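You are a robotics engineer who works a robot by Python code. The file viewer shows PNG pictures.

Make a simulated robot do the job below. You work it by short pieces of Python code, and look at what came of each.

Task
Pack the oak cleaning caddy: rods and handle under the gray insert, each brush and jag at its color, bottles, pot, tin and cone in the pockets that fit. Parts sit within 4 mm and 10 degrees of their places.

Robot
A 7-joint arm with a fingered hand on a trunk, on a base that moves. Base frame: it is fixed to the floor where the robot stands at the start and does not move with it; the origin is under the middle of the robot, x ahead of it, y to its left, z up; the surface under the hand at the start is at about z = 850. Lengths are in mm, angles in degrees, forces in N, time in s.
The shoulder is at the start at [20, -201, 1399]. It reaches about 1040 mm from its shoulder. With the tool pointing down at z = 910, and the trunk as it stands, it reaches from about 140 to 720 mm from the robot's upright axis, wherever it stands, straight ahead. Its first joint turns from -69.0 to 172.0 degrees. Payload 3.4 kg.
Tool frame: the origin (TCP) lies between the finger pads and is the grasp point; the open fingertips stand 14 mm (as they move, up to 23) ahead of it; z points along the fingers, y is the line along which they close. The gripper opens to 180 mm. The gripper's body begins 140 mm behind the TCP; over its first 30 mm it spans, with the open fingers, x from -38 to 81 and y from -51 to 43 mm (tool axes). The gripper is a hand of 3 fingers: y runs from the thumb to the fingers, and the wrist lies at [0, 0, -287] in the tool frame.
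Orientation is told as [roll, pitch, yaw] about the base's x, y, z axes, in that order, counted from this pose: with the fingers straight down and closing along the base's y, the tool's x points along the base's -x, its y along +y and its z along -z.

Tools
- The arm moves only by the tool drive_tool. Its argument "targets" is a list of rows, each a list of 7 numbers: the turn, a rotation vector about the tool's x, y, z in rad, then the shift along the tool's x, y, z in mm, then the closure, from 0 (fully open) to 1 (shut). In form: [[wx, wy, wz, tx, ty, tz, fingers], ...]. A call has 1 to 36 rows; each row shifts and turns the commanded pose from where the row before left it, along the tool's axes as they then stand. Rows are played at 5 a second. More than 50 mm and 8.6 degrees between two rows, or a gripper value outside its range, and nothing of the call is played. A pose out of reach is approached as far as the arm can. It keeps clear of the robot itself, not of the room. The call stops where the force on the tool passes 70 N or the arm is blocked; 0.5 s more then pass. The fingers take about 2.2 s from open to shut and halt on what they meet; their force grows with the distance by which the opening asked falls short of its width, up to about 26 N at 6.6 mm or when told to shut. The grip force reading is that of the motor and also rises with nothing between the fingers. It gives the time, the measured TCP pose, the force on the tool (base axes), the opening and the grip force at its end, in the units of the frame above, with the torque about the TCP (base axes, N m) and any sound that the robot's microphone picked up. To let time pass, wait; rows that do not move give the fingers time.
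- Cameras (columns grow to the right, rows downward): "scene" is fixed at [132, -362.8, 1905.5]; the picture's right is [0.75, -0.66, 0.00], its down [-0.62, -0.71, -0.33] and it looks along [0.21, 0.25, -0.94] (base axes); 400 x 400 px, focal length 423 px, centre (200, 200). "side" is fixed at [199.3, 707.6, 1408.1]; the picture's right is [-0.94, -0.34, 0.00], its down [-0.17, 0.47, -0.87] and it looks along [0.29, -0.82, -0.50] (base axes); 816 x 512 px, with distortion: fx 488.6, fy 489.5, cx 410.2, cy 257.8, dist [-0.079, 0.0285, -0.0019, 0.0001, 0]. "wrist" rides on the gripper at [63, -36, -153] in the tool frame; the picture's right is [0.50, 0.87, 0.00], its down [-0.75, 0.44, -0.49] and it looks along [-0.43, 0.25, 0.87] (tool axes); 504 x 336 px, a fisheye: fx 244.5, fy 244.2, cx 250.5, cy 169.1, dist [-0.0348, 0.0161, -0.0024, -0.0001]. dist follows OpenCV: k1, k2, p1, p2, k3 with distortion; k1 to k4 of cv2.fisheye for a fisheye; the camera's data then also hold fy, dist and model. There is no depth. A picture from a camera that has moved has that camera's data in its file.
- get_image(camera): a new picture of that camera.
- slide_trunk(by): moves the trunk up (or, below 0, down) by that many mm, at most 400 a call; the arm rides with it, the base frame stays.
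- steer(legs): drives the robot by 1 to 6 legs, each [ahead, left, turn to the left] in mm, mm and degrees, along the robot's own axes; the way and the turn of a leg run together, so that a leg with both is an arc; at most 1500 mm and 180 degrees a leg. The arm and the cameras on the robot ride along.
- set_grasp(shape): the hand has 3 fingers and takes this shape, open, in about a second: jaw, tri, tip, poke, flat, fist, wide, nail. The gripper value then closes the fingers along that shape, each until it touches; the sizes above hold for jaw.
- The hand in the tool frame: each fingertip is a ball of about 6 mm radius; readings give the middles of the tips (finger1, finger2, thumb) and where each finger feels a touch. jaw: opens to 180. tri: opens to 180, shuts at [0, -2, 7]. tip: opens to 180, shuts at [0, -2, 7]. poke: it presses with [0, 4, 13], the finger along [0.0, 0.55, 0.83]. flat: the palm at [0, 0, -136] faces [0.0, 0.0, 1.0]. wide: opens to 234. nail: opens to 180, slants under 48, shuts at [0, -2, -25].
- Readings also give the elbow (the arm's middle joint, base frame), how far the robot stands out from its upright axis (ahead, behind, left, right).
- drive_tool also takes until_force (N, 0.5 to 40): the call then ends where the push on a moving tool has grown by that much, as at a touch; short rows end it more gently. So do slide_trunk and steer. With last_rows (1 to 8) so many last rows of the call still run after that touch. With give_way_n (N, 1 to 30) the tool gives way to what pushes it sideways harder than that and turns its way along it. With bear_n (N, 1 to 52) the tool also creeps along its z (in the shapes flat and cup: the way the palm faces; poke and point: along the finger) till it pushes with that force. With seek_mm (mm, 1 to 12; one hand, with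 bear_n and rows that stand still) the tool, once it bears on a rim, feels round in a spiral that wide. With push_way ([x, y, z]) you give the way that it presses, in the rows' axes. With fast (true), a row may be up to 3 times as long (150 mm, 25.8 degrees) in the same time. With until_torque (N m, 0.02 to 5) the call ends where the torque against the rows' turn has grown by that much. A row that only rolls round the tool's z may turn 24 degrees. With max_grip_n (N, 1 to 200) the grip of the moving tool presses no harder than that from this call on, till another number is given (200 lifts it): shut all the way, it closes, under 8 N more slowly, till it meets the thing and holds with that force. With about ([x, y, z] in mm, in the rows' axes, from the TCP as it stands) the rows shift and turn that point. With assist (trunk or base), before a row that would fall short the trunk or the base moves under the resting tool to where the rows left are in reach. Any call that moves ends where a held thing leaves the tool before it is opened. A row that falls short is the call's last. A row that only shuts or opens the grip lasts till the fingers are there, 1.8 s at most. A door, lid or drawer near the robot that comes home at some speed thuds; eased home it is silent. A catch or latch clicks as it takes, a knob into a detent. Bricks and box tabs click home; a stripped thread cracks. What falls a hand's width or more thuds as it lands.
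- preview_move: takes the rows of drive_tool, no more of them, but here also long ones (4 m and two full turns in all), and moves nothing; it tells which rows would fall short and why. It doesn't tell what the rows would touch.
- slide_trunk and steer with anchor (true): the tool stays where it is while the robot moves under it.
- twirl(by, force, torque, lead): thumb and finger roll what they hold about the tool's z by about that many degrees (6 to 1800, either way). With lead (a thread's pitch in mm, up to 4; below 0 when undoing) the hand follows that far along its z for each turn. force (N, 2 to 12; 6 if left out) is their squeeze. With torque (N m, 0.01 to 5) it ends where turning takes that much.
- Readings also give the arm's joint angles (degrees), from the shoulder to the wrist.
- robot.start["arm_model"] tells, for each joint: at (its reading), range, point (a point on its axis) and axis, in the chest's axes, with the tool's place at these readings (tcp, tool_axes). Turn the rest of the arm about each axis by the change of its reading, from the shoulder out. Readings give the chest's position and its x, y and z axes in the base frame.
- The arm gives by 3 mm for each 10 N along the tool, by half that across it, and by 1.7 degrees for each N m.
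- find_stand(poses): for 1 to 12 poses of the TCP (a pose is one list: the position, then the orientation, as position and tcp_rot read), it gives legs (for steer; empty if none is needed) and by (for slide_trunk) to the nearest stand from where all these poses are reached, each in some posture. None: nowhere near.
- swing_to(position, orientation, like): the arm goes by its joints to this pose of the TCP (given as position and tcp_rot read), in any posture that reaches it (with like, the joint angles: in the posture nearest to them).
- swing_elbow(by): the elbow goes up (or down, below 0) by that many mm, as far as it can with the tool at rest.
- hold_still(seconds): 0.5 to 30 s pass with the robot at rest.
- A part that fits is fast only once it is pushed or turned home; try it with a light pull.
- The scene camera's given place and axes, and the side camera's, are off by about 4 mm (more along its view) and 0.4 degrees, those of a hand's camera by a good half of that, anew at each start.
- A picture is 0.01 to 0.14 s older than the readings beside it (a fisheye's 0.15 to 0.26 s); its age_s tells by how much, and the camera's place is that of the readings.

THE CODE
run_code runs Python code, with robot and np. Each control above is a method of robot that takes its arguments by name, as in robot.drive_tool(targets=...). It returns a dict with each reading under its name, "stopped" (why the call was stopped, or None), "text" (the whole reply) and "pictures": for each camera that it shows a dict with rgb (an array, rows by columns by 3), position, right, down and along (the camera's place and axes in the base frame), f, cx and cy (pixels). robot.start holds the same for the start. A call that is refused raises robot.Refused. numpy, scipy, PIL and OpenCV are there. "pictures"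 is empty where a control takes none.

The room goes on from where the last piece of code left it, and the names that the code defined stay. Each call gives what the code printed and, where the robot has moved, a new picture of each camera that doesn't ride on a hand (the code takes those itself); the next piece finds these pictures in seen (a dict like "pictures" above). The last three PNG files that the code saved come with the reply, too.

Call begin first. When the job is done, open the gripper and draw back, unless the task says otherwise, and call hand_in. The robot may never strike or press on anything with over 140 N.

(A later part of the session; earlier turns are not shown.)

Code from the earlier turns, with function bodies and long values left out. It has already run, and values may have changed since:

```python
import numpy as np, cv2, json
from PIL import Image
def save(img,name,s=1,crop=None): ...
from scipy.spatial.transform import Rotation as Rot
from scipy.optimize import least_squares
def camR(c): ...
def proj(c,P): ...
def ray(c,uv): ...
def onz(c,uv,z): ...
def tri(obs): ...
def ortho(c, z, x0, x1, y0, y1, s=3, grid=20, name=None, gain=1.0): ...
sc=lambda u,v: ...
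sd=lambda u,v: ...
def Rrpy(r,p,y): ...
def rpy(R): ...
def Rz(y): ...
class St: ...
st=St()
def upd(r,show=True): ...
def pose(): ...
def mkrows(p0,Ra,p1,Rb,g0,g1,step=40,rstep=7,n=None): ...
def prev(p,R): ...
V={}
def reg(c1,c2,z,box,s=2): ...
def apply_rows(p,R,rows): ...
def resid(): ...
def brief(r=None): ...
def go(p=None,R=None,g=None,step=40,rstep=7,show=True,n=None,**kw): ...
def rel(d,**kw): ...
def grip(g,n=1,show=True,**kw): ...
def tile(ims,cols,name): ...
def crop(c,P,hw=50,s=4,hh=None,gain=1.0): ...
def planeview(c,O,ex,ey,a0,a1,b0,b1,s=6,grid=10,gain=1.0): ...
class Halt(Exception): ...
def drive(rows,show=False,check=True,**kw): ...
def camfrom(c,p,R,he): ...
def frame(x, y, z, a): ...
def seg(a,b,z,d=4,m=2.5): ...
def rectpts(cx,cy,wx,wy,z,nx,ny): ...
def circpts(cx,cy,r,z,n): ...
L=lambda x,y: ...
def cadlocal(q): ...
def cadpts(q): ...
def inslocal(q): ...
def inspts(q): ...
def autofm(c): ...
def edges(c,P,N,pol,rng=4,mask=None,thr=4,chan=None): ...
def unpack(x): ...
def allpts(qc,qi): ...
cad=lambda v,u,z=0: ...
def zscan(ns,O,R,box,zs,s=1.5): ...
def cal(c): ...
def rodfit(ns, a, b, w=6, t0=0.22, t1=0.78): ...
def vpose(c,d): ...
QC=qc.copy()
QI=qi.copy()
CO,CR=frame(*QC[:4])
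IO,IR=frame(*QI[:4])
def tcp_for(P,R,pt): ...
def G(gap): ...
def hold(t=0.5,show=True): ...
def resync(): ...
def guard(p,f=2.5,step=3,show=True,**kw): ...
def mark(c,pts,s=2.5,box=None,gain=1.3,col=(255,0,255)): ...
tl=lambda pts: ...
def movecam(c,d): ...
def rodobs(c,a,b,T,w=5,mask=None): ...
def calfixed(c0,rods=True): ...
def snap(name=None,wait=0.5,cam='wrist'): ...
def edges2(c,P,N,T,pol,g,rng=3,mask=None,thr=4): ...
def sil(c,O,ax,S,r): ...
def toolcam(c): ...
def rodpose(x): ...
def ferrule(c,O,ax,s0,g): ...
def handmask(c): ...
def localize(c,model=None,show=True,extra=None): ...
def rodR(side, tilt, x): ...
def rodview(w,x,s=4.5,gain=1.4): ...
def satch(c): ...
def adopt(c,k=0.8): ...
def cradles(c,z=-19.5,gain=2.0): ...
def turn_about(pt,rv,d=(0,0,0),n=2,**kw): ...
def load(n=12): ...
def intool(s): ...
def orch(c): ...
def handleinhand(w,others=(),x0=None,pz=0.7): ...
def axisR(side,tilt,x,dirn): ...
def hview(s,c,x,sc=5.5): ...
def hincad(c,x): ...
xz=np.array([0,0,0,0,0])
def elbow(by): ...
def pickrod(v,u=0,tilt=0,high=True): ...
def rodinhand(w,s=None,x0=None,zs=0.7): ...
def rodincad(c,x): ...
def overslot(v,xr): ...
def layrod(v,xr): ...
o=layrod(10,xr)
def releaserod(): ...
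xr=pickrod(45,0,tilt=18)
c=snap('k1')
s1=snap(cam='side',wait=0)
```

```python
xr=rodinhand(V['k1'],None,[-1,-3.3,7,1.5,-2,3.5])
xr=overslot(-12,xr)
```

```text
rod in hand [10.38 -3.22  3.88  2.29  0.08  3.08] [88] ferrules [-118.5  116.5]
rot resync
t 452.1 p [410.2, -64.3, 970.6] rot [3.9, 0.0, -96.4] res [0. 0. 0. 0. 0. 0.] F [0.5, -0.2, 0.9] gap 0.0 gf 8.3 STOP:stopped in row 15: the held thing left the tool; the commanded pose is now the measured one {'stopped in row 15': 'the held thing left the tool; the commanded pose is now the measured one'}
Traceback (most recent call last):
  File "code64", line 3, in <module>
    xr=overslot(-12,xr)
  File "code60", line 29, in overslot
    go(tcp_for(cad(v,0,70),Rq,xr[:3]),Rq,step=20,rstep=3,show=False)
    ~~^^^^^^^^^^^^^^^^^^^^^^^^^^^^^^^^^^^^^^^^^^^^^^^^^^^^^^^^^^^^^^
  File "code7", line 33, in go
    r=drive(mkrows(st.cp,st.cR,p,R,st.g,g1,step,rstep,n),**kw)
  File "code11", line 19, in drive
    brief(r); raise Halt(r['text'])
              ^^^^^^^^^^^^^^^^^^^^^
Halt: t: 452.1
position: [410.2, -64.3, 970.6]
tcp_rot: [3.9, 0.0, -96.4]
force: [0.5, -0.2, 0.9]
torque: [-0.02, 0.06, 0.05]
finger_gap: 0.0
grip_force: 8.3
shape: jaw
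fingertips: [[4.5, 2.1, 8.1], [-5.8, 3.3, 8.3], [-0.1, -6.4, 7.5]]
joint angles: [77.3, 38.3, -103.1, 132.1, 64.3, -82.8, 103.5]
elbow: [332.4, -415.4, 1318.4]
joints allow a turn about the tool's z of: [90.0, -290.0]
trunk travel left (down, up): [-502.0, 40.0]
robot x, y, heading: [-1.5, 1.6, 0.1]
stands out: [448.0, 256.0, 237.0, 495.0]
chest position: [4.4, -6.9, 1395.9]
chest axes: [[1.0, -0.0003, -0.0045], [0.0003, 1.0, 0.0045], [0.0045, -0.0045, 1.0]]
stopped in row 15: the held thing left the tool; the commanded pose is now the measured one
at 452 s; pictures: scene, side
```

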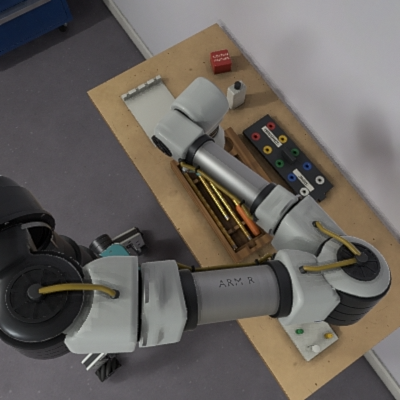

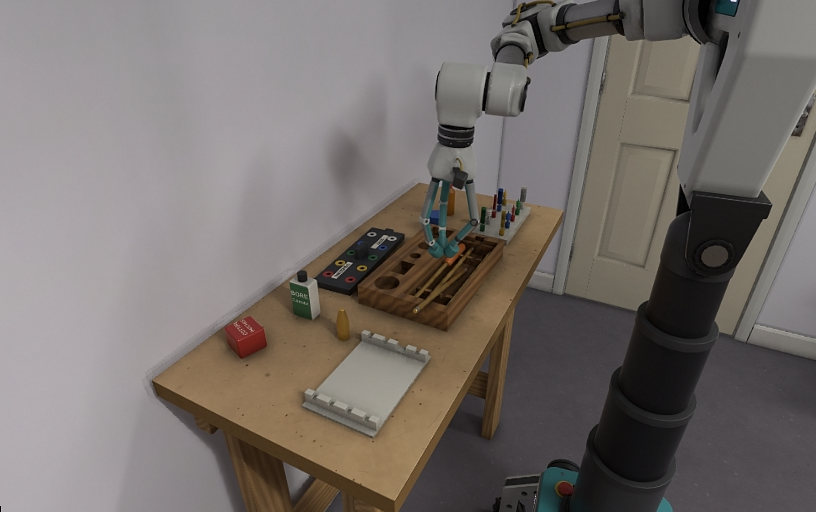

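```python
hold(1.5)
grip(0.0,1,show=False)
go(cad(0,20,90),-98.4); c=snap('k2'); localize(c); adopt(c)
go(cad(30,110,90),81.6-90,show=False); go(cad(0,130,90),81.6); c2=snap('k3'); localize(c2); adopt(c2)
s1=snap('k3s',cam='side',wait=0)
tile([planeview(q['cal'],CO+[0,0,-5],-CR[:,1],-CR[:,0],-220,145,-60,60,4,10,1.8) for q in (c,c2)],1,'a.png')
save(s1['rgb'],'b.png',7,(370,220,510,340))
```

```text
hold [410.6, -64.7, 970.5] [4.0, -0.1, -96.3] F [0.12, 0.06, -0.03] T [-0.01, -0.02, -0.06] gap 0.0 gf 13.8 tips [[3.0, 3.3, 8.2], [-3.9, 1.9, 5.8], [-0.3, -3.7, 6.1]] touch None 
t 455.7 p [401.8, -108.4, 984.2] rot [-0.2, 0.4, -98.5] res [-0.7  0.5 -0.4  0.4  0.1 -0.1] F [0.1, -0.2, 0.6] gap 179.6 gf 0.0  
loc n 127 true-cmd [-1.47  0.71  0.68] [ 0.31  0.03 -0.07] med 0.33
t 462.6 p [420.0, -2.4, 984.4] rot [-0.2, -0.1, 81.4] res [ 1.4 -2.3 -0.2  0.1 -0.2 -0.2] F [-0.1, 0.2, 1.0] gap 179.6 gf 0.0  
loc n 69 true-cmd [ 0.91 -0.14  0.23] [ 0.13 -0.02 -0.05] med 0.25
at 463 s; pictures: scene, side, a.png, b.png
```

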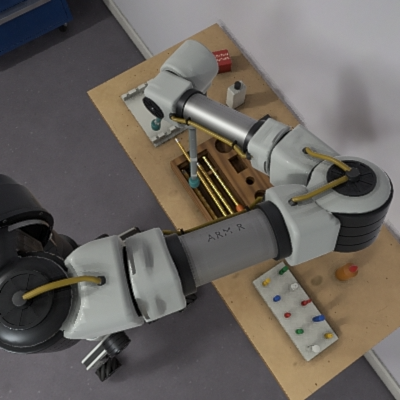

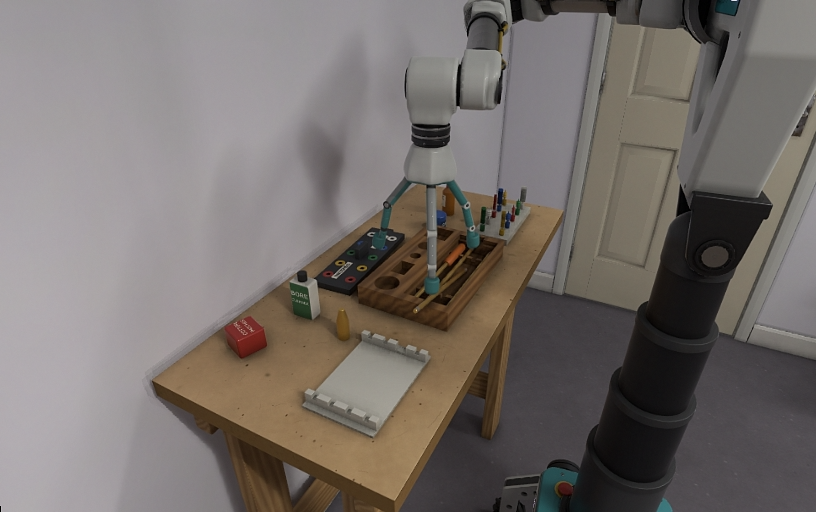

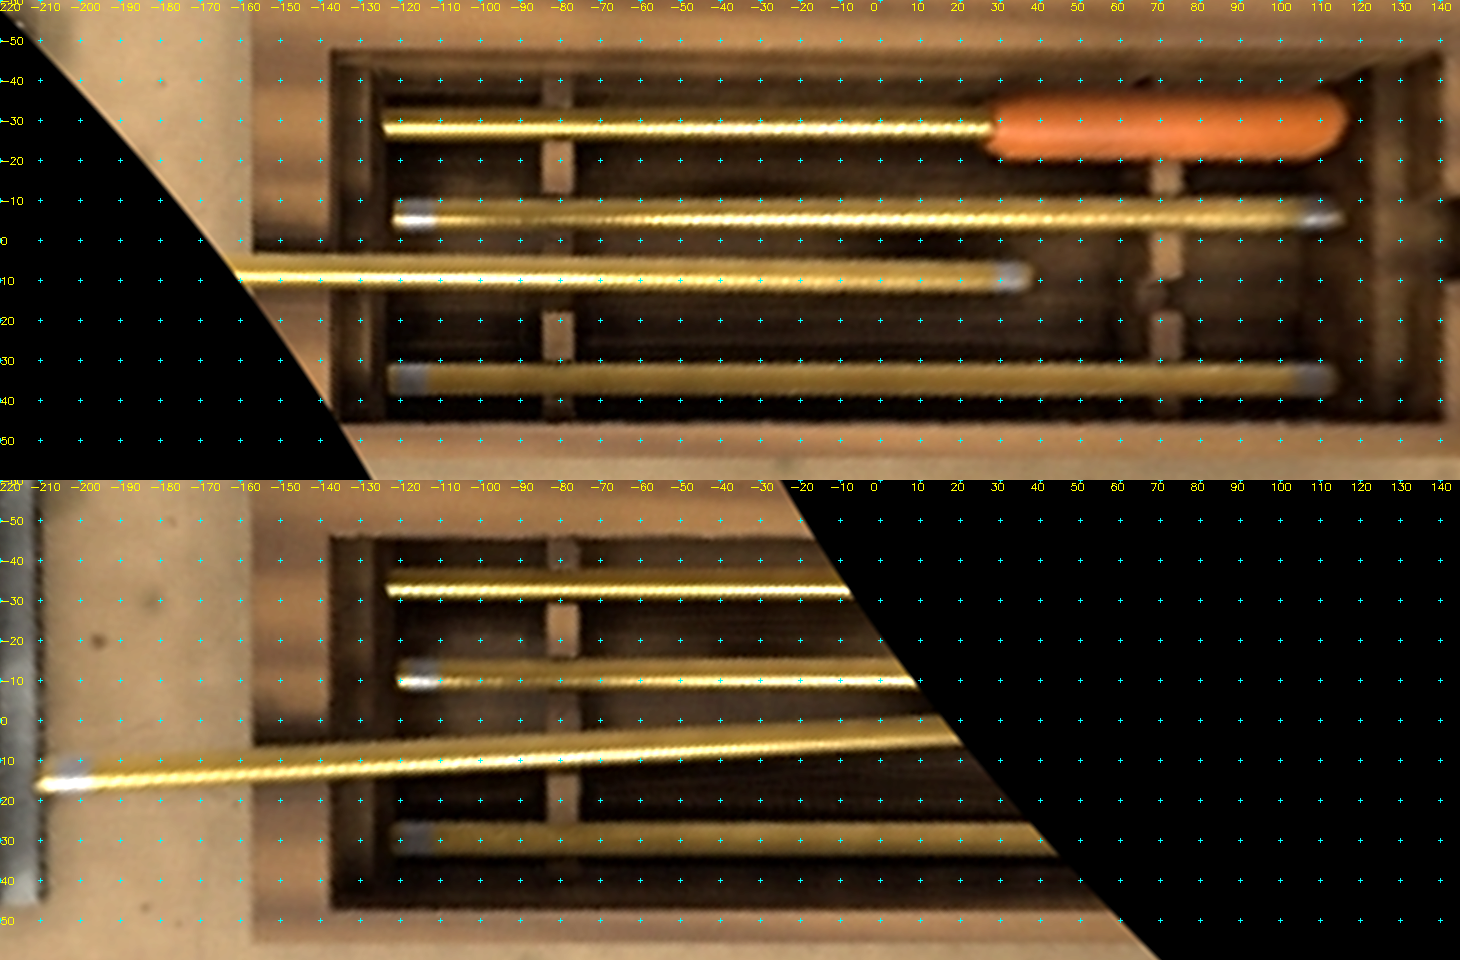

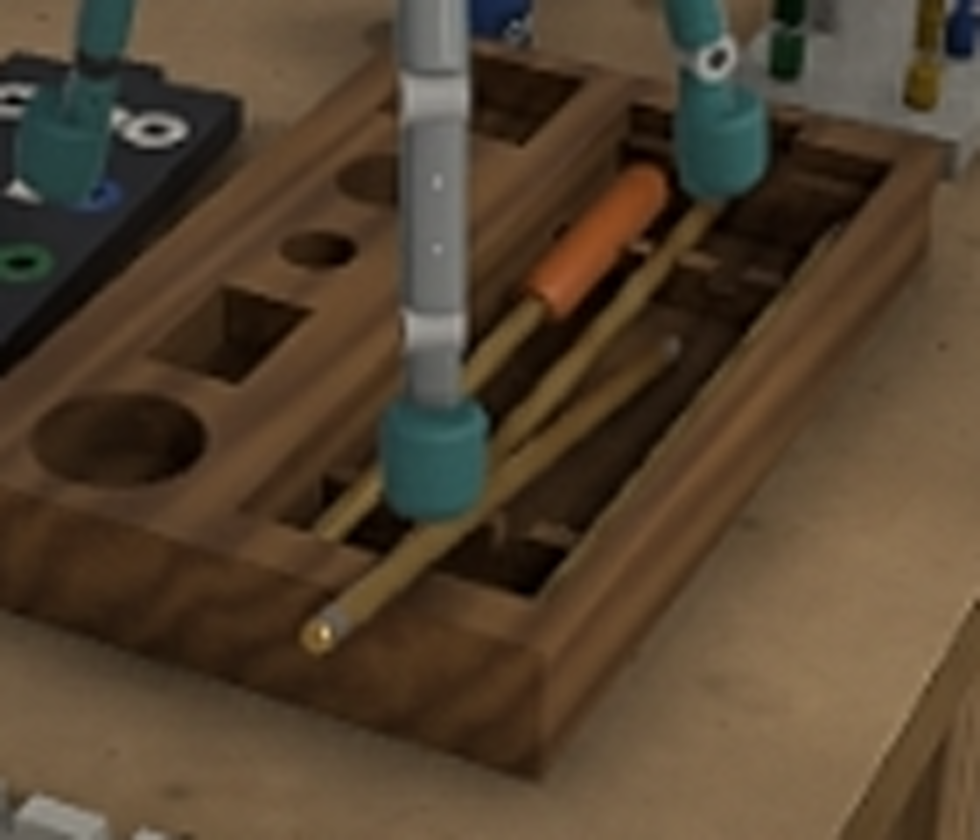

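```python
def freerod(cs,x):
    S=np.linspace(-108,108,50)
    def pose_(x):
        ax=np.array([np.tan(np.radians(x[3])),1,np.tan(np.radians(x[4]))]); return cad(*x[:3]),CR@(ax/np.linalg.norm(ax))
    for rng in(5,4,3,2):
        O,ax=pose_(x); ob=[edges2(c['cal'],*sil(c['cal'],O,ax,S,3.6),-1,satch(c),rng*(1 if c.get('model')=='fisheye' else .5),autofm(c),2.5) for c in cs]
        fo=[]
        for c,s0 in ((cs[0],-119),(cs[1],119)):
            fr=ferrule(c['cal'],O,ax,s0,satch(c)); fs=fr[1] if s0<0 else fr[0]; uv=proj(c['cal'],O+fs*ax); t=proj(c['cal'],O+(fs+1)*ax)-uv; fo.append((c['cal'],np.sign(s0),uv,t/(t@t),fs))
        def f(x):
            O,ax=pose_(x); out=[]
            for c,(ok,e,n) in zip(cs,ob):
                r=((proj(c['cal'],sil(c['cal'],O,ax,S,3.6)[0])-e)*n).sum(1)[ok]/.5; out.append(0.5*np.sign(r)*np.sqrt(np.log1p(r*r)))
            for c,sg,uv,t,fs in fo:
                n=c['position']-O; n-=ax*(n@ax); n/=np.linalg.norm(n); out.append([(proj(c,O+sg*114.3*ax+3.5*n)-uv)@t/.5])
            return np.concatenate(out)
        x=least_squares(f,x).x; print(x.round(2),[int(o[0].sum()) for o in ob],[float(q[4]) for q in fo])
    return pose_(x)
a=tri([(V['k2']['cal'],proj(V['k2']['cal'],cad(-9,-33,-5))),(V['k3s']['cal'],(370+668/7-.43,220+348/7-.43))]); b=tri([(V['k3']['cal'],proj(V['k3']['cal'],cad(-14,202,-5))),(V['k3s']['cal'],(370+335/7-.43,220+622/7-.43))])
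A=CR.T@(a[0]-CO);B=CR.T@(b[0]-CO); print(A,B,np.linalg.norm(A-B),a[1],b[1])
d=B-A; FO,FA=freerod([V['k2'],V['k3'],V['k3s']],np.r_[(A+B)/2,np.degrees(np.arctan(d[0]/d[1])),np.degrees(np.arctan(d[2]/d[1]))])
tile([mark(V[n],[FO+FA*s for s in (-125,-114,-60,0,60,114,125)],2.5,(120,0,400,280),1.7) for n in('k2','k3')],2,'a.png')
```

```text
[ -6.25649194 -45.27071885 -31.1794699 ] [-10.70684675 189.73150616  16.5206083 ] 239.83567056910923 [array([-0.3, -0. ]), array([-0.2,  0. ])] [array([1.2, 0.1]), array([-0.7, -0.1])]
[-8.65 83.25 -0.43 -0.27  6.89] [87, 92, 62] [-114.5, 127.0]
[-7.95 75.06 -7.45 -0.87 10.96] [81, 93, 21] [-117.0, 107.0]
[-7.85 74.25 -8.49 -0.83 11.12] [85, 87, 61] [-116.75, 114.0]
[-7.85 74.21 -8.43 -0.84 11.12] [87, 90, 63] [-116.75, 115.25]
at 463 s; pictures: a.png
```

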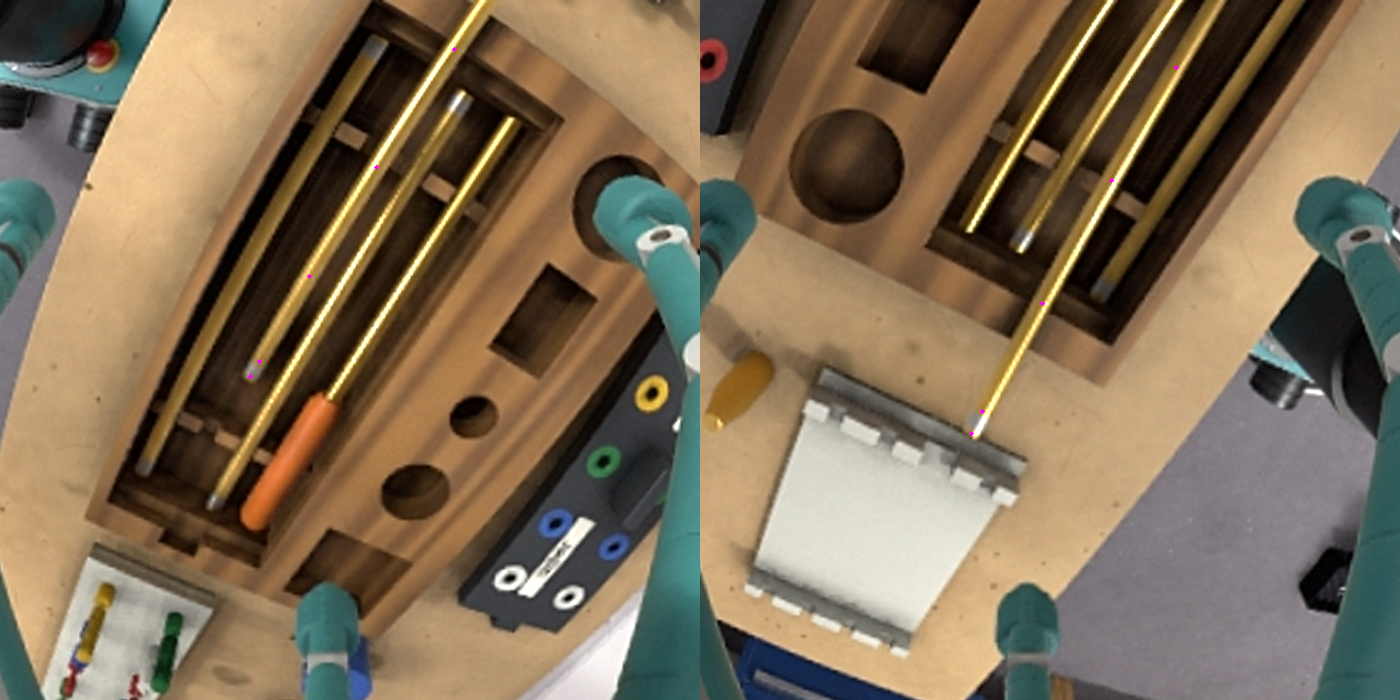

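```python
go(cad(0,100,90),-8,g=G(22),show=False)
Rp=axisR(1,6,xz,CR.T@FA); RODPT=np.array([0,-3.6,6.3]); T=tcp_for(FO,Rp,RODPT)
go(T+[0,0,70],Rp,show=False); go(T+[0,0,16],step=12,show=False)
c=snap('k4'); localize(c); adopt(c)
go(T+[0,0,9],step=4,show=False); c=snap('k4'); localize(c); adopt(c,0.6)
im=mark(c,[FO+FA*s for s in (-125,-114,-60,0,60,114,125)],2.5,(120,0,400,280),1.7)
s=guard(T,2.0,2); hold()
c=snap('k5',wait=0); localize(c); print(c['lR'].T@(FO-c['lp']))
Image.fromarray(im).save('a.png')
```

```text
loc n 89 true-cmd [-1.43 -0.13 -0.29] [ 0.13 -0.02  0.21] med 0.23
loc n 86 true-cmd [0.28 0.61 0.32] [ 0.14 -0.02  0.23] med 0.2
 guard free cp [405.3 -55.8 892.7] left 0.0 F [-0.5, 0.2, -0.5] touch None
 hold [406.2, -56.1, 893.7] [6.1, 11.3, -97.4] F [0.03, -0.05, 0.01] T [-0.01, 0.02, 0.0] gap 22.8 gf 0.0 tips [[14.3, 7.9, 6.4], [-14.9, 9.0, 7.7], [0.3, -17.1, 7.3]] touch None 
loc n 84 true-cmd [ 0.52 -0.23  0.4 ] [ 0.11 -0.04  0.23] med 0.23
[ 0.07992105 -4.18910854  6.66108613]
at 475 s; pictures: scene, side, a.png
```

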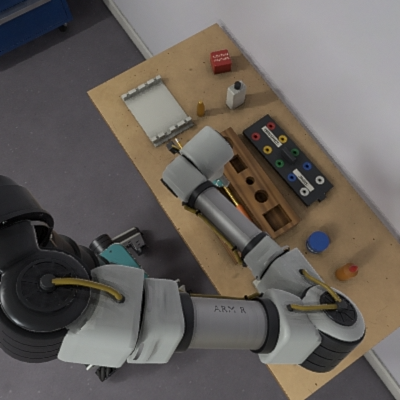

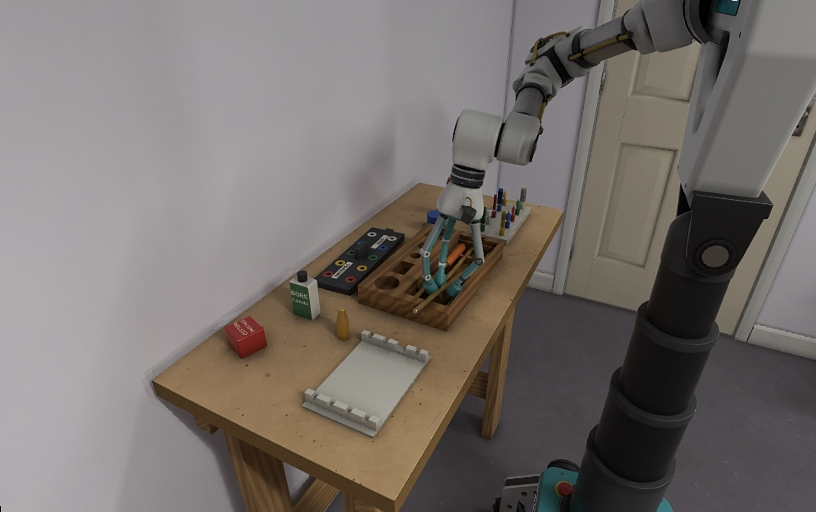

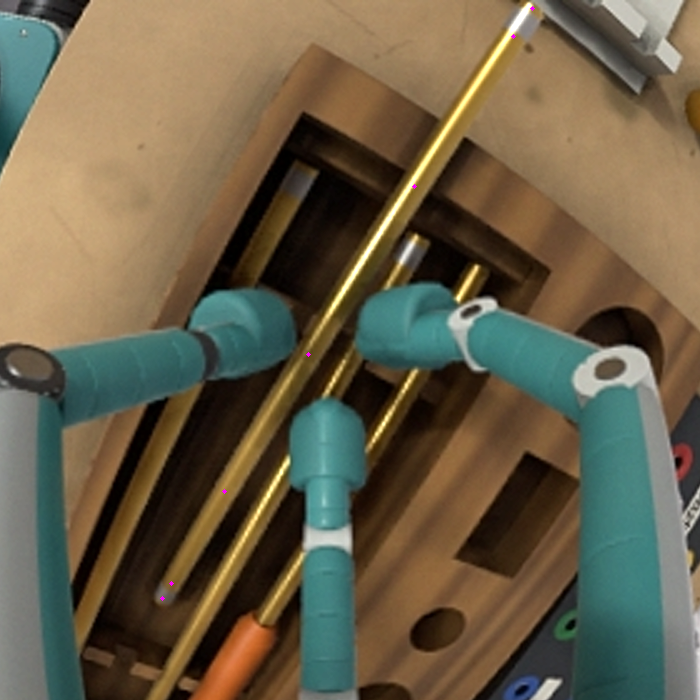

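```python
rel((0,0,-0.5),show=False)
grip(1.0,1,max_grip_n=18,show=False); hold(1.0); r=hold(1.0)
if r['finger_gap']<7.8: raise Halt('poor grip')
rel((0,0,16),step=2,show=False); r=hold()
c=snap('k6',wait=0); localize(c); adopt(c,.6); xr=rodinhand(c,None,[0,-3.6,6,0,0,3.5]); rodincad(c,xr)
Image.fromarray(rodview(c,xr,6)).save('b.png')
```

```text
hold [407.4, -55.8, 892.3] [6.1, 11.3, -97.4] F [-0.04, -0.14, 0.12] T [0.03, 0.0, 0.02] gap 8.6 gf 18.1 tips [[3.3, 2.9, 7.3], [-4.4, 3.2, 6.2], [-0.2, -10.8, 5.5]] touch [None, None, [0.9, -8.1, 7.0]] 
 hold [407.4, -55.8, 892.3] [6.1, 11.3, -97.4] F [-0.04, 0.07, -0.06] T [-0.01, -0.01, -0.04] gap 8.6 gf 18.0 tips [[3.3, 2.9, 7.3], [-4.4, 3.2, 6.2], [-0.2, -10.8, 5.5]] touch [None, None, [-0.2, -8.0, 6.2]] 
 hold [406.5, -57.3, 909.1] [6.1, 11.3, -97.4] F [0.25, -0.09, -0.8] T [-0.02, -0.01, 0.01] gap 8.6 gf 17.8 tips [[3.3, 2.9, 7.3], [-4.4, 3.2, 6.2], [-0.2, -10.8, 5.5]] touch [None, None, [-0.6, -7.8, 6.0]] 
loc n 86 true-cmd [ 0.7  -0.75 -0.37] [0.17 0.01 0.24] med 0.21
rod in hand [ 0.52 -3.45  6.05  0.65  0.78  3.34] [92] ferrules [-118.    115.25]
rod in caddy frame [[-6.5, -4.6, -7.6], [-6.9, 74.0, 7.1], [-7.4, 152.7, 21.7]]
at 480 s; pictures: scene, side, b.png
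```

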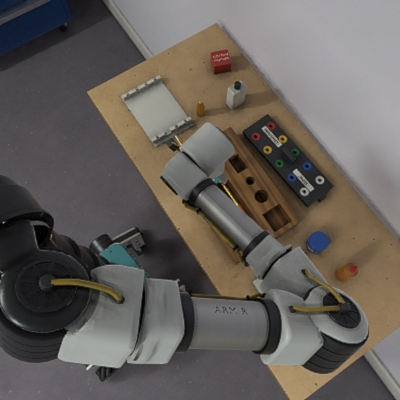

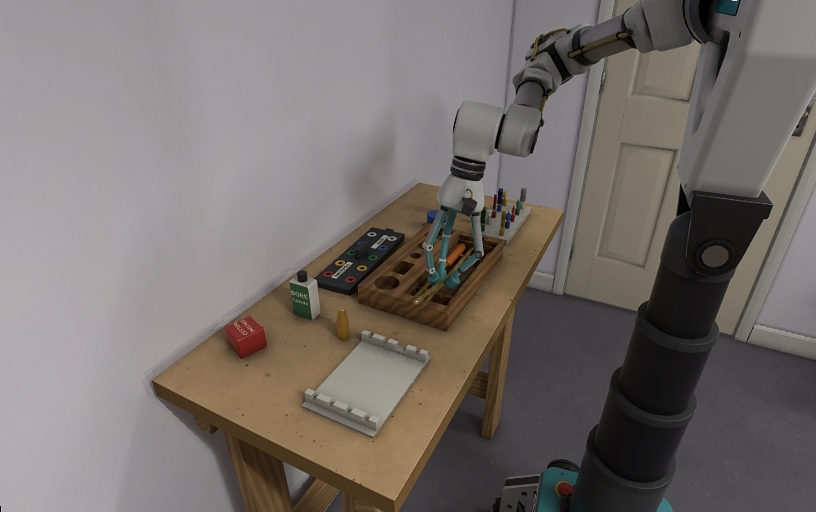

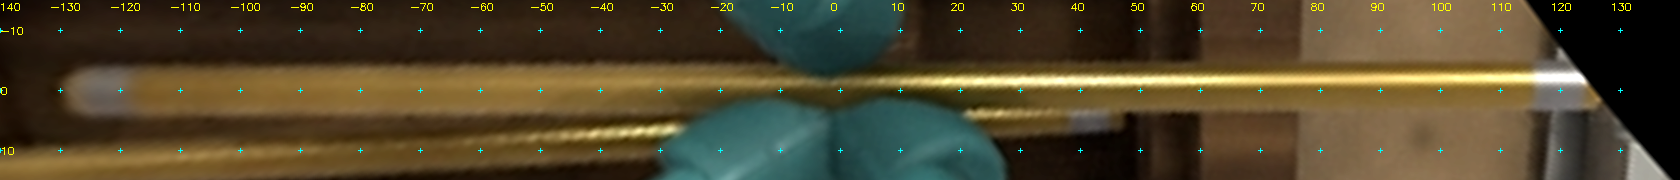

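```python
Rq=rodR(1,0,xr)
go(tcp_for(cad(-12,0,10),Rq,xr[:3]),Rq,step=8,rstep=1.2,show=False)
c=snap('q'); localize(c); adopt(c); xr=rodinhand(c,None,xr); rodincad(c,xr); Rq=rodR(1,0,xr)
go(tcp_for(cad(-12,0,-3),Rq,xr[:3]),Rq,step=4,rstep=.5,show=False)
c=snap('q'); localize(c); adopt(c,.6); xr=rodinhand(c,None,xr); o=rodincad(c,xr)
if abs(o[:,0]+12).max()<2 and abs(o[1,1])<1.5:
    o=layrod(-12,xr)
    if o[:,2].max()<-18.5: releaserod()
```

```text
loc n 98 true-cmd [-0.16  0.17  0.34] [ 0.03 -0.2  -0.17] med 0.21
rod in hand [ 0.91 -3.48  6.07  0.64  1.29  3.43] [95] ferrules [-118.   115.5]
rod in caddy frame [[-12.4, -79.4, 10.9], [-12.2, 0.5, 10.3], [-12.0, 80.5, 9.7]]
loc n 100 true-cmd [-0.48 -0.01 -0.72] [ 0.27 -0.04 -0.17] med 0.23
rod in hand [ 0.87 -3.46  6.25  0.67  1.42  3.48] [95] ferrules [-118.   115.5]
rod in caddy frame [[-12.7, -80.1, -4.1], [-12.5, -0.1, -3.9], [-12.2, 79.9, -3.7]]
 guard free cp [ 390.6 -128.7  877.3] left 0.0 F [1.0, -0.3, -1.0] touch [None, None, [0.3, -7.7, 5.9]]
 hold [391.0, -127.7, 877.1] [0.0, 1.7, -97.9] F [0.42, -0.31, -0.82] T [0.0, -0.04, -0.01] gap 8.6 gf 18.0 tips [[3.3, 2.9, 7.3], [-4.4, 3.2, 6.2], [-0.2, -10.8, 5.5]] touch [None, None, [0.1, -7.7, 5.5]] 
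loc n 95 true-cmd [ 0.23 -0.17 -0.45] [ 0.16 -0.03 -0.19] med 0.23
rod in hand [ 0.97 -3.34  6.24  0.85  2.73  3.43] [95] ferrules [-117.75  115.75]
rod in caddy frame [[-12.4, -80.3, -22.3], [-11.9, -0.3, -23.9], [-11.4, 79.7, -25.5]]
 hold [393.8, -129.8, 877.8] [0.0, 1.7, -97.9] F [3.38, -0.7, 0.41] T [-0.02, 0.04, 0.02] gap 17.1 gf 0.1 tips [[6.6, 5.1, 7.0], [-7.5, 4.6, 5.8], [0.2, -14.8, 5.8]] touch [None, [-14.5, 11.7, 5.9], [-1.4, -23.7, 4.1]] 
 hold [391.1, -127.0, 888.9] [0.0, 1.7, -97.9] F [0.14, 0.35, 0.38] T [0.01, -0.02, 0.01] gap 18.9 gf 0.0 tips [[12.9, 6.7, 7.0], [-12.8, 8.1, 6.9], [0.6, -14.9, 7.8]] touch None 
loc n 116 true-cmd [-0.02 -0.41  0.02] [ 0.11 -0.04 -0.19] med 0.19
at 497 s; pictures: scene, side, a.png, b.png
```

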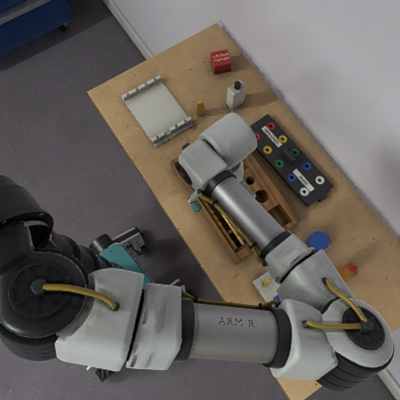

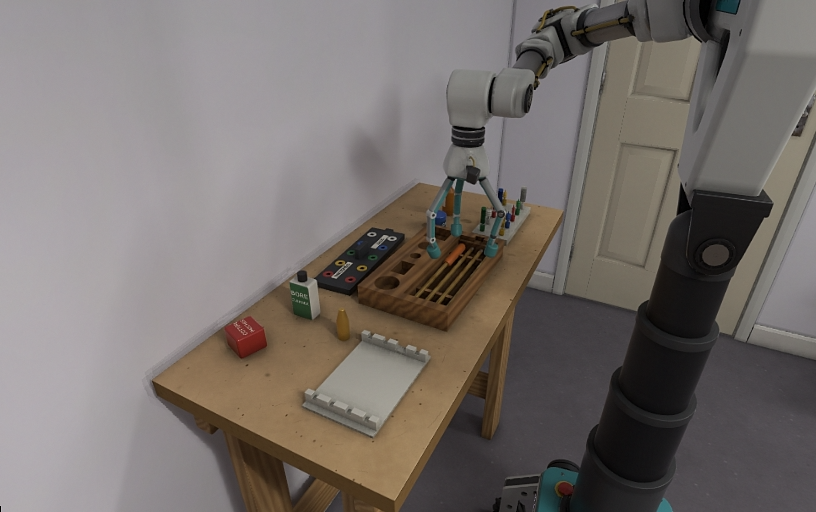

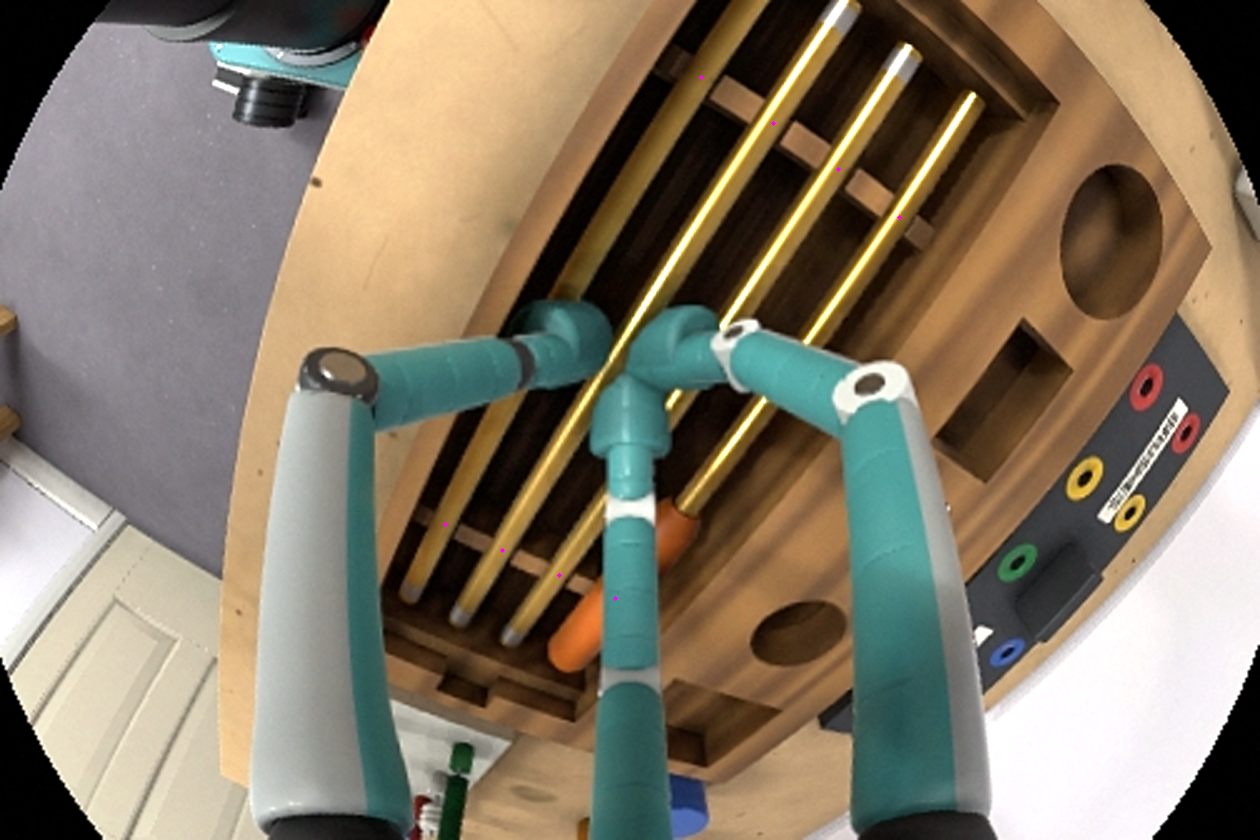

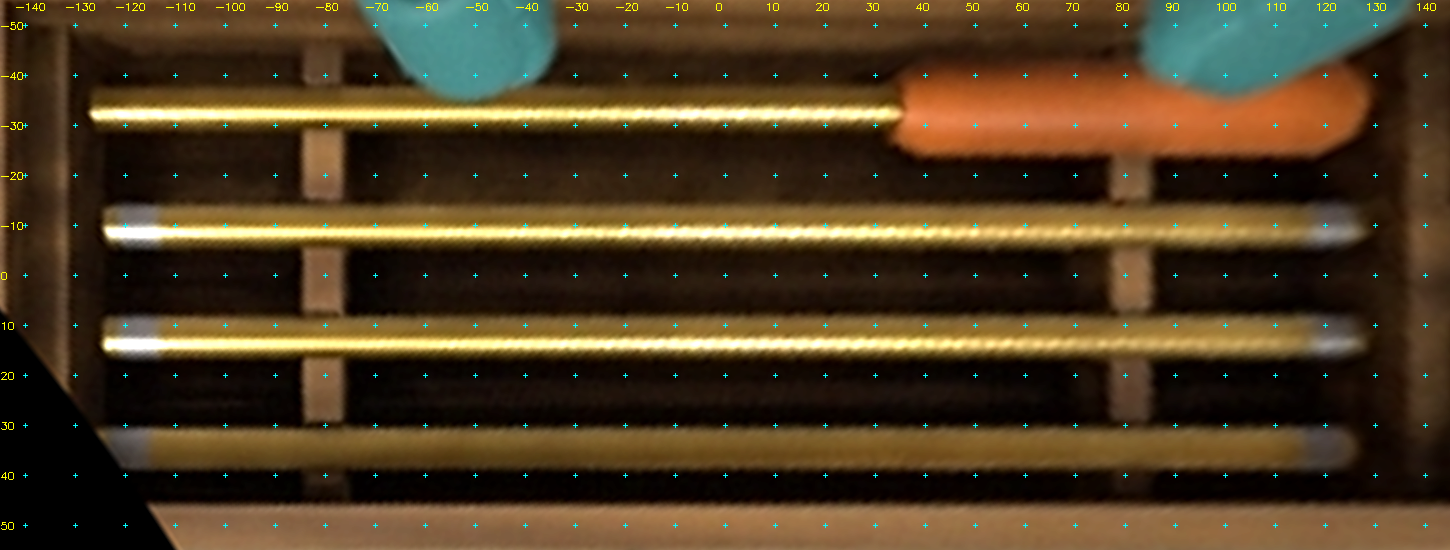

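```python
V['m1']=V['q']
go(cad(40,0,100),-98.4,g=0,show=False); go(cad(60,0,100),0,show=False); go(cad(70,-30,100),81.6); c=snap('m2'); localize(c); adopt(c)
go((560,-110,990),86); c=snap('m3'); localize(c,allpts(QC,QI)); adopt(c)
go((580,-150,980),0); c=snap('m4'); localize(c,allpts(QC,QI)); adopt(c)
go((600,-190,980),-94); c=snap('m5'); localize(c,allpts(QC,QI)); adopt(c)
def linefit(cs,x,S,r,ch):
    def pose_(x):
        A=cad(x[0],-80,x[1]);B=cad(x[2],80,x[3]); return (A+B)/2,(B-A)/np.linalg.norm(B-A)
    for rng in(3,2,2):
        O,ax=pose_(x); ob=[edges2(c['cal'],*sil(c['cal'],O,ax,S,r),-1,ch(c),rng,autofm(c),2.5) for c in cs]
        def f(x):
            O,ax=pose_(x); out=[]
            for c,(ok,e,n) in zip(cs,ob):
                q=((proj(c['cal'],sil(c['cal'],O,ax,S,r)[0])-e)*n).sum(1)[ok]/.5; out.append(np.sign(q)*np.sqrt(np.log1p(q*q)))
            return np.concatenate(out)
        x=least_squares(f,x).x
    return x.round(1)
for v in(-34,-12,10): print(v,linefit([V['m1'],V['m2']],np.array([v,-22,v,-22.]),np.linspace(-110,110,50),3.6,satch))
print('shaft',linefit([V['m1'],V['m2']],np.array([33,-22,33,-22.]),np.linspace(-30,120,50),3.6,satch),'orange',linefit([V['m1'],V['m2']],np.array([33,-22,33,-22.]),np.linspace(-115,-48,30),9,orch))
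tile([planeview(V[n]['cal'],IO+[0,0,0],-IR[:,1],-IR[:,0],-150,160,-60,60,4.5,10,1.8) for n in('m3','m4','m5')],1,'a.png')
```

```text
t 504.2 p [466.3, -168.8, 995.1] rot [-0.1, -0.4, 81.6] res [ 1.9 -0.2  0.5  0.4 -0.2 -0. ] F [-0.2, -1.0, -0.8] gap 180.0 gf 0.0  
loc n 148 true-cmd [0.94 1.41 0.39] [ 0.37 -0.1   0.02] med 0.22
t 505.9 p [558.2, -111.8, 991.0] rot [0.1, -0.4, 86.0] res [-1.8 -1.8  1.   0.4  0.1  0. ] F [-0.2, 0.5, -0.6] gap 180.0 gf 0.0  
loc n 194 true-cmd [-1.39 -1.04  0.12] [0.57 0.   0.04] med 0.23
t 509.5 p [580.6, -148.9, 979.5] rot [0.4, -0.1, -0.3] res [ 0.6  1.1 -0.5  0.4 -0.1 -0.3] F [-0.6, 0.4, 0.0] gap 180.0 gf 0.0  
loc n 178 true-cmd [ 1.13  0.51 -0.41] [ 0.4  -0.18 -0.22] med 0.23
t 513.3 p [599.0, -189.8, 980.0] rot [0.0, 0.4, -93.8] res [-1.   0.2  0.   0.4 -0.   0.2] F [1.0, 0.4, 0.0] gap 180.0 gf 0.1  
loc n 158 true-cmd [-0.04 -0.35 -0.22] [ 0.23 -0.05  0.18] med 0.22
-34 [-34.5 -22.3 -34.6 -22. ]
-12 [-12.2 -21.5 -12.4 -19.8]
10 [  9.9 -21.6   9.8 -20. ]
shaft [ 33.8 -21.8  33.3 -19.4] orange [ 33.8 -22.2  33.4 -22.8]
at 514 s; pictures: scene, side, a.png
```

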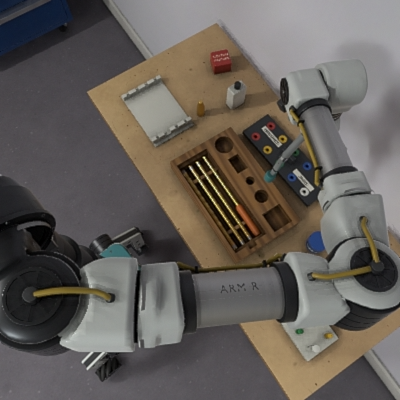

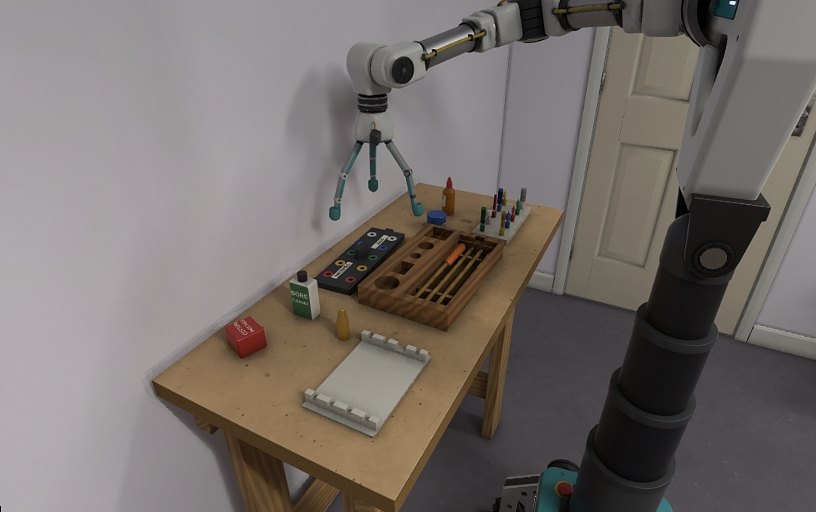

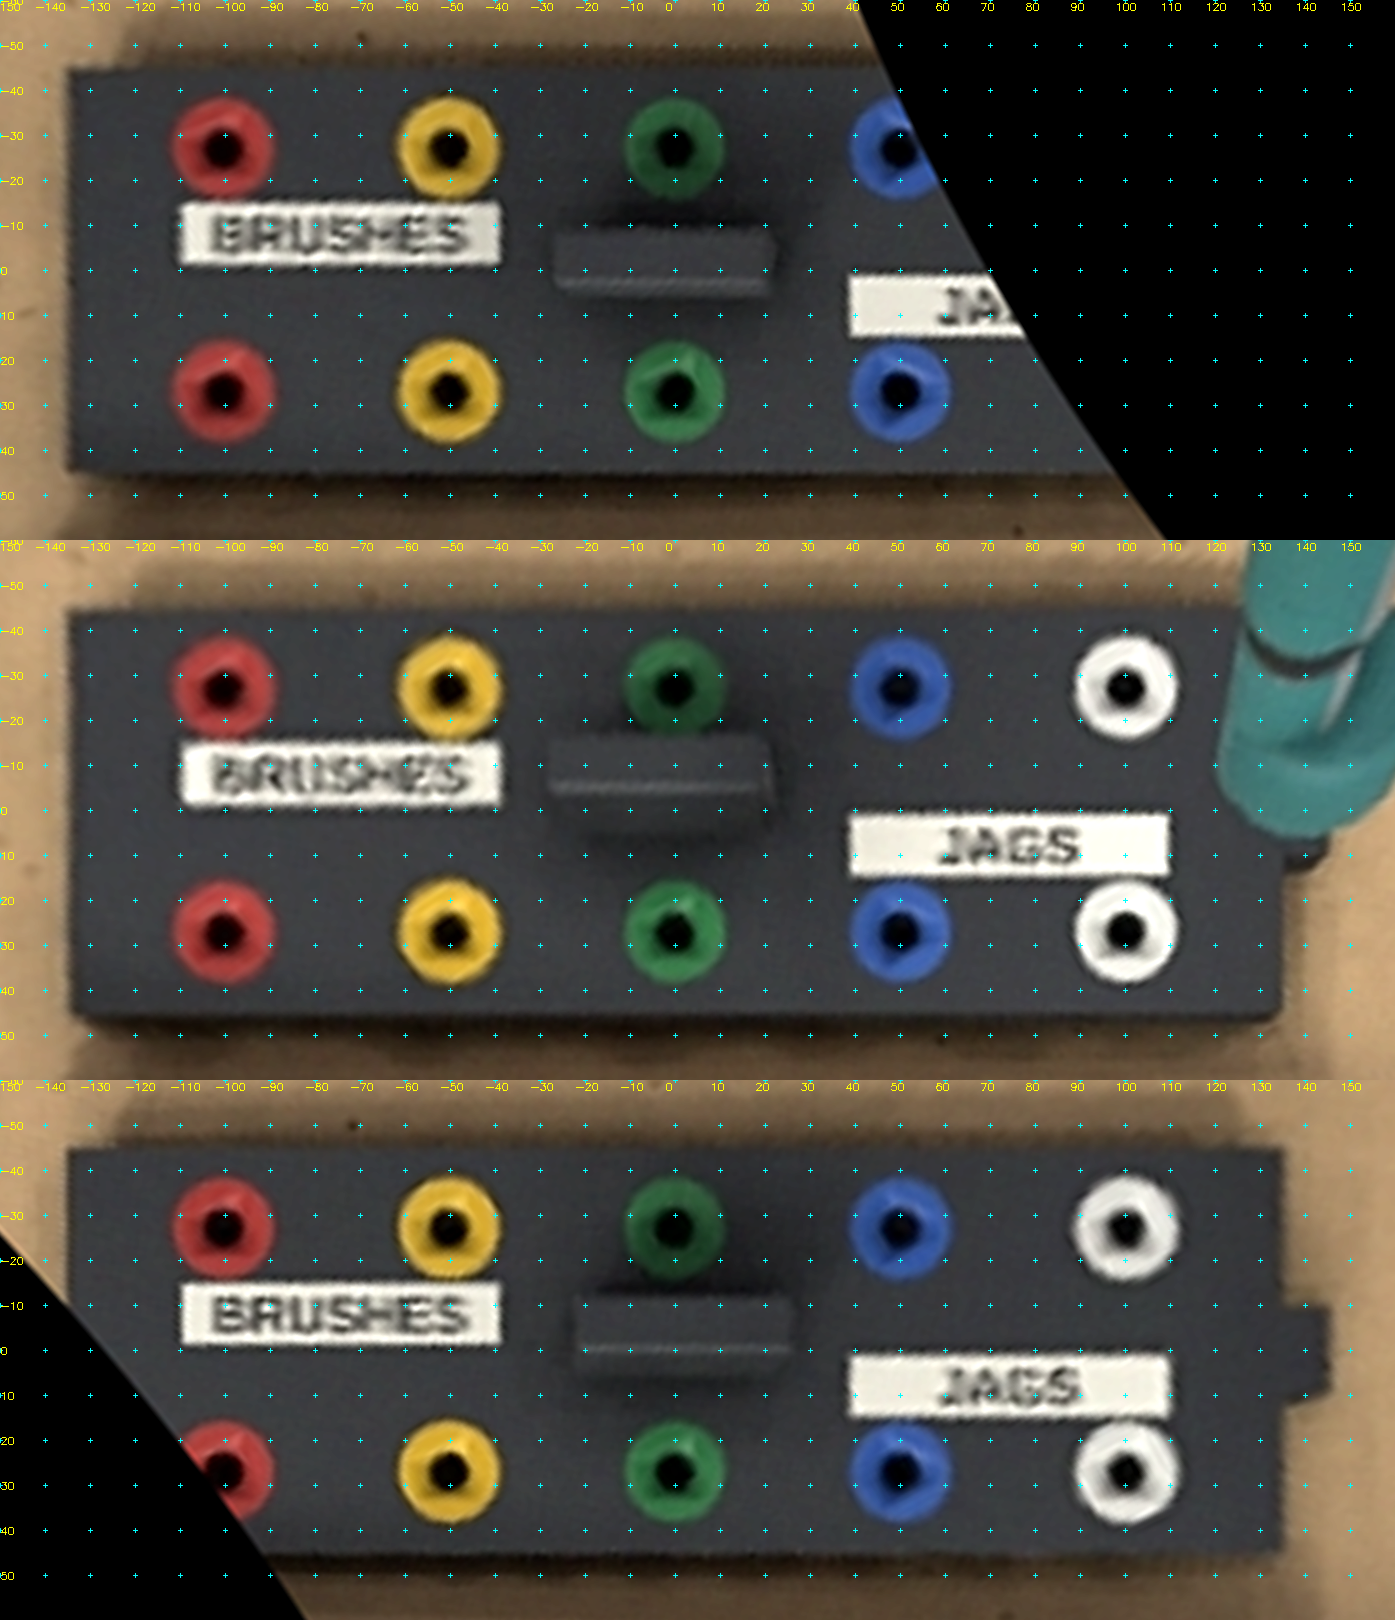

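```python
def adopt(c,k=0.8,kr=0.4):
    st.cp=st.cp+k*(c['lp']-c['cp'])
    st.cR=Rot.from_rotvec(kr*Rot.from_matrix(c['lR']@c['cR'].T).as_rotvec()).as_matrix()@st.cR
st.cR=Rot.from_rotvec(np.radians([0.33,-0.06,0])).as_matrix()@st.cR
Rp=Rz(-90+QI[3]); KP=np.array([0,-3.8,6.5]); T=tcp_for(IO+[0,0,17],Rp,KP)
go(T+[0,0,80],Rp,g=G(34)); grip(G(34),1,show=False)
go(T+[0,0,28],show=False); c=snap('n1'); localize(c,allpts(QC,QI)); adopt(c)
go(T+[0,0,24],Rp,show=False)
s=guard(T,2.0,3); hold(); c=snap('n2',wait=0); localize(c,allpts(QC,QI)); adopt(c,.6); print(c['lR'].T@(IO-c['lp']))
Image.fromarray(mark(c,inspts(QI)[0],2.5,gain=1.7)).save('a.png')
```

```text
t 515.0 p [625.2, -154.5, 967.3] rot [0.0, -0.3, -94.2] res [ 0.3 -1.3 -0.8 -0.3  0.  -0.2] F [0.3, 0.9, 0.1] gap 110.6 gf 0.1  
loc n 142 true-cmd [-0.89 -0.39  0.06] [-0.25 -0.02 -0.2 ] med 0.23
 guard free cp [ 624.9 -153.2  888.1] left 0.0 F [-0.1, -0.7, 0.1] touch None
 hold [625.4, -152.6, 888.8] [-0.1, -0.1, -93.9] F [0.32, -0.46, 0.06] T [0.01, -0.02, -0.03] gap 34.3 gf 0.2 tips [[20.1, 10.6, 6.7], [-20.2, 12.1, 6.5], [-0.5, -22.8, 7.2]] touch None 
loc n 147 true-cmd [-0.1   0.33 -0.05] [-0.17  0.05  0.25] med 0.28
[-0.23239362 -3.66172954 23.45507757]
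at 520 s; pictures: scene, side, a.png
```

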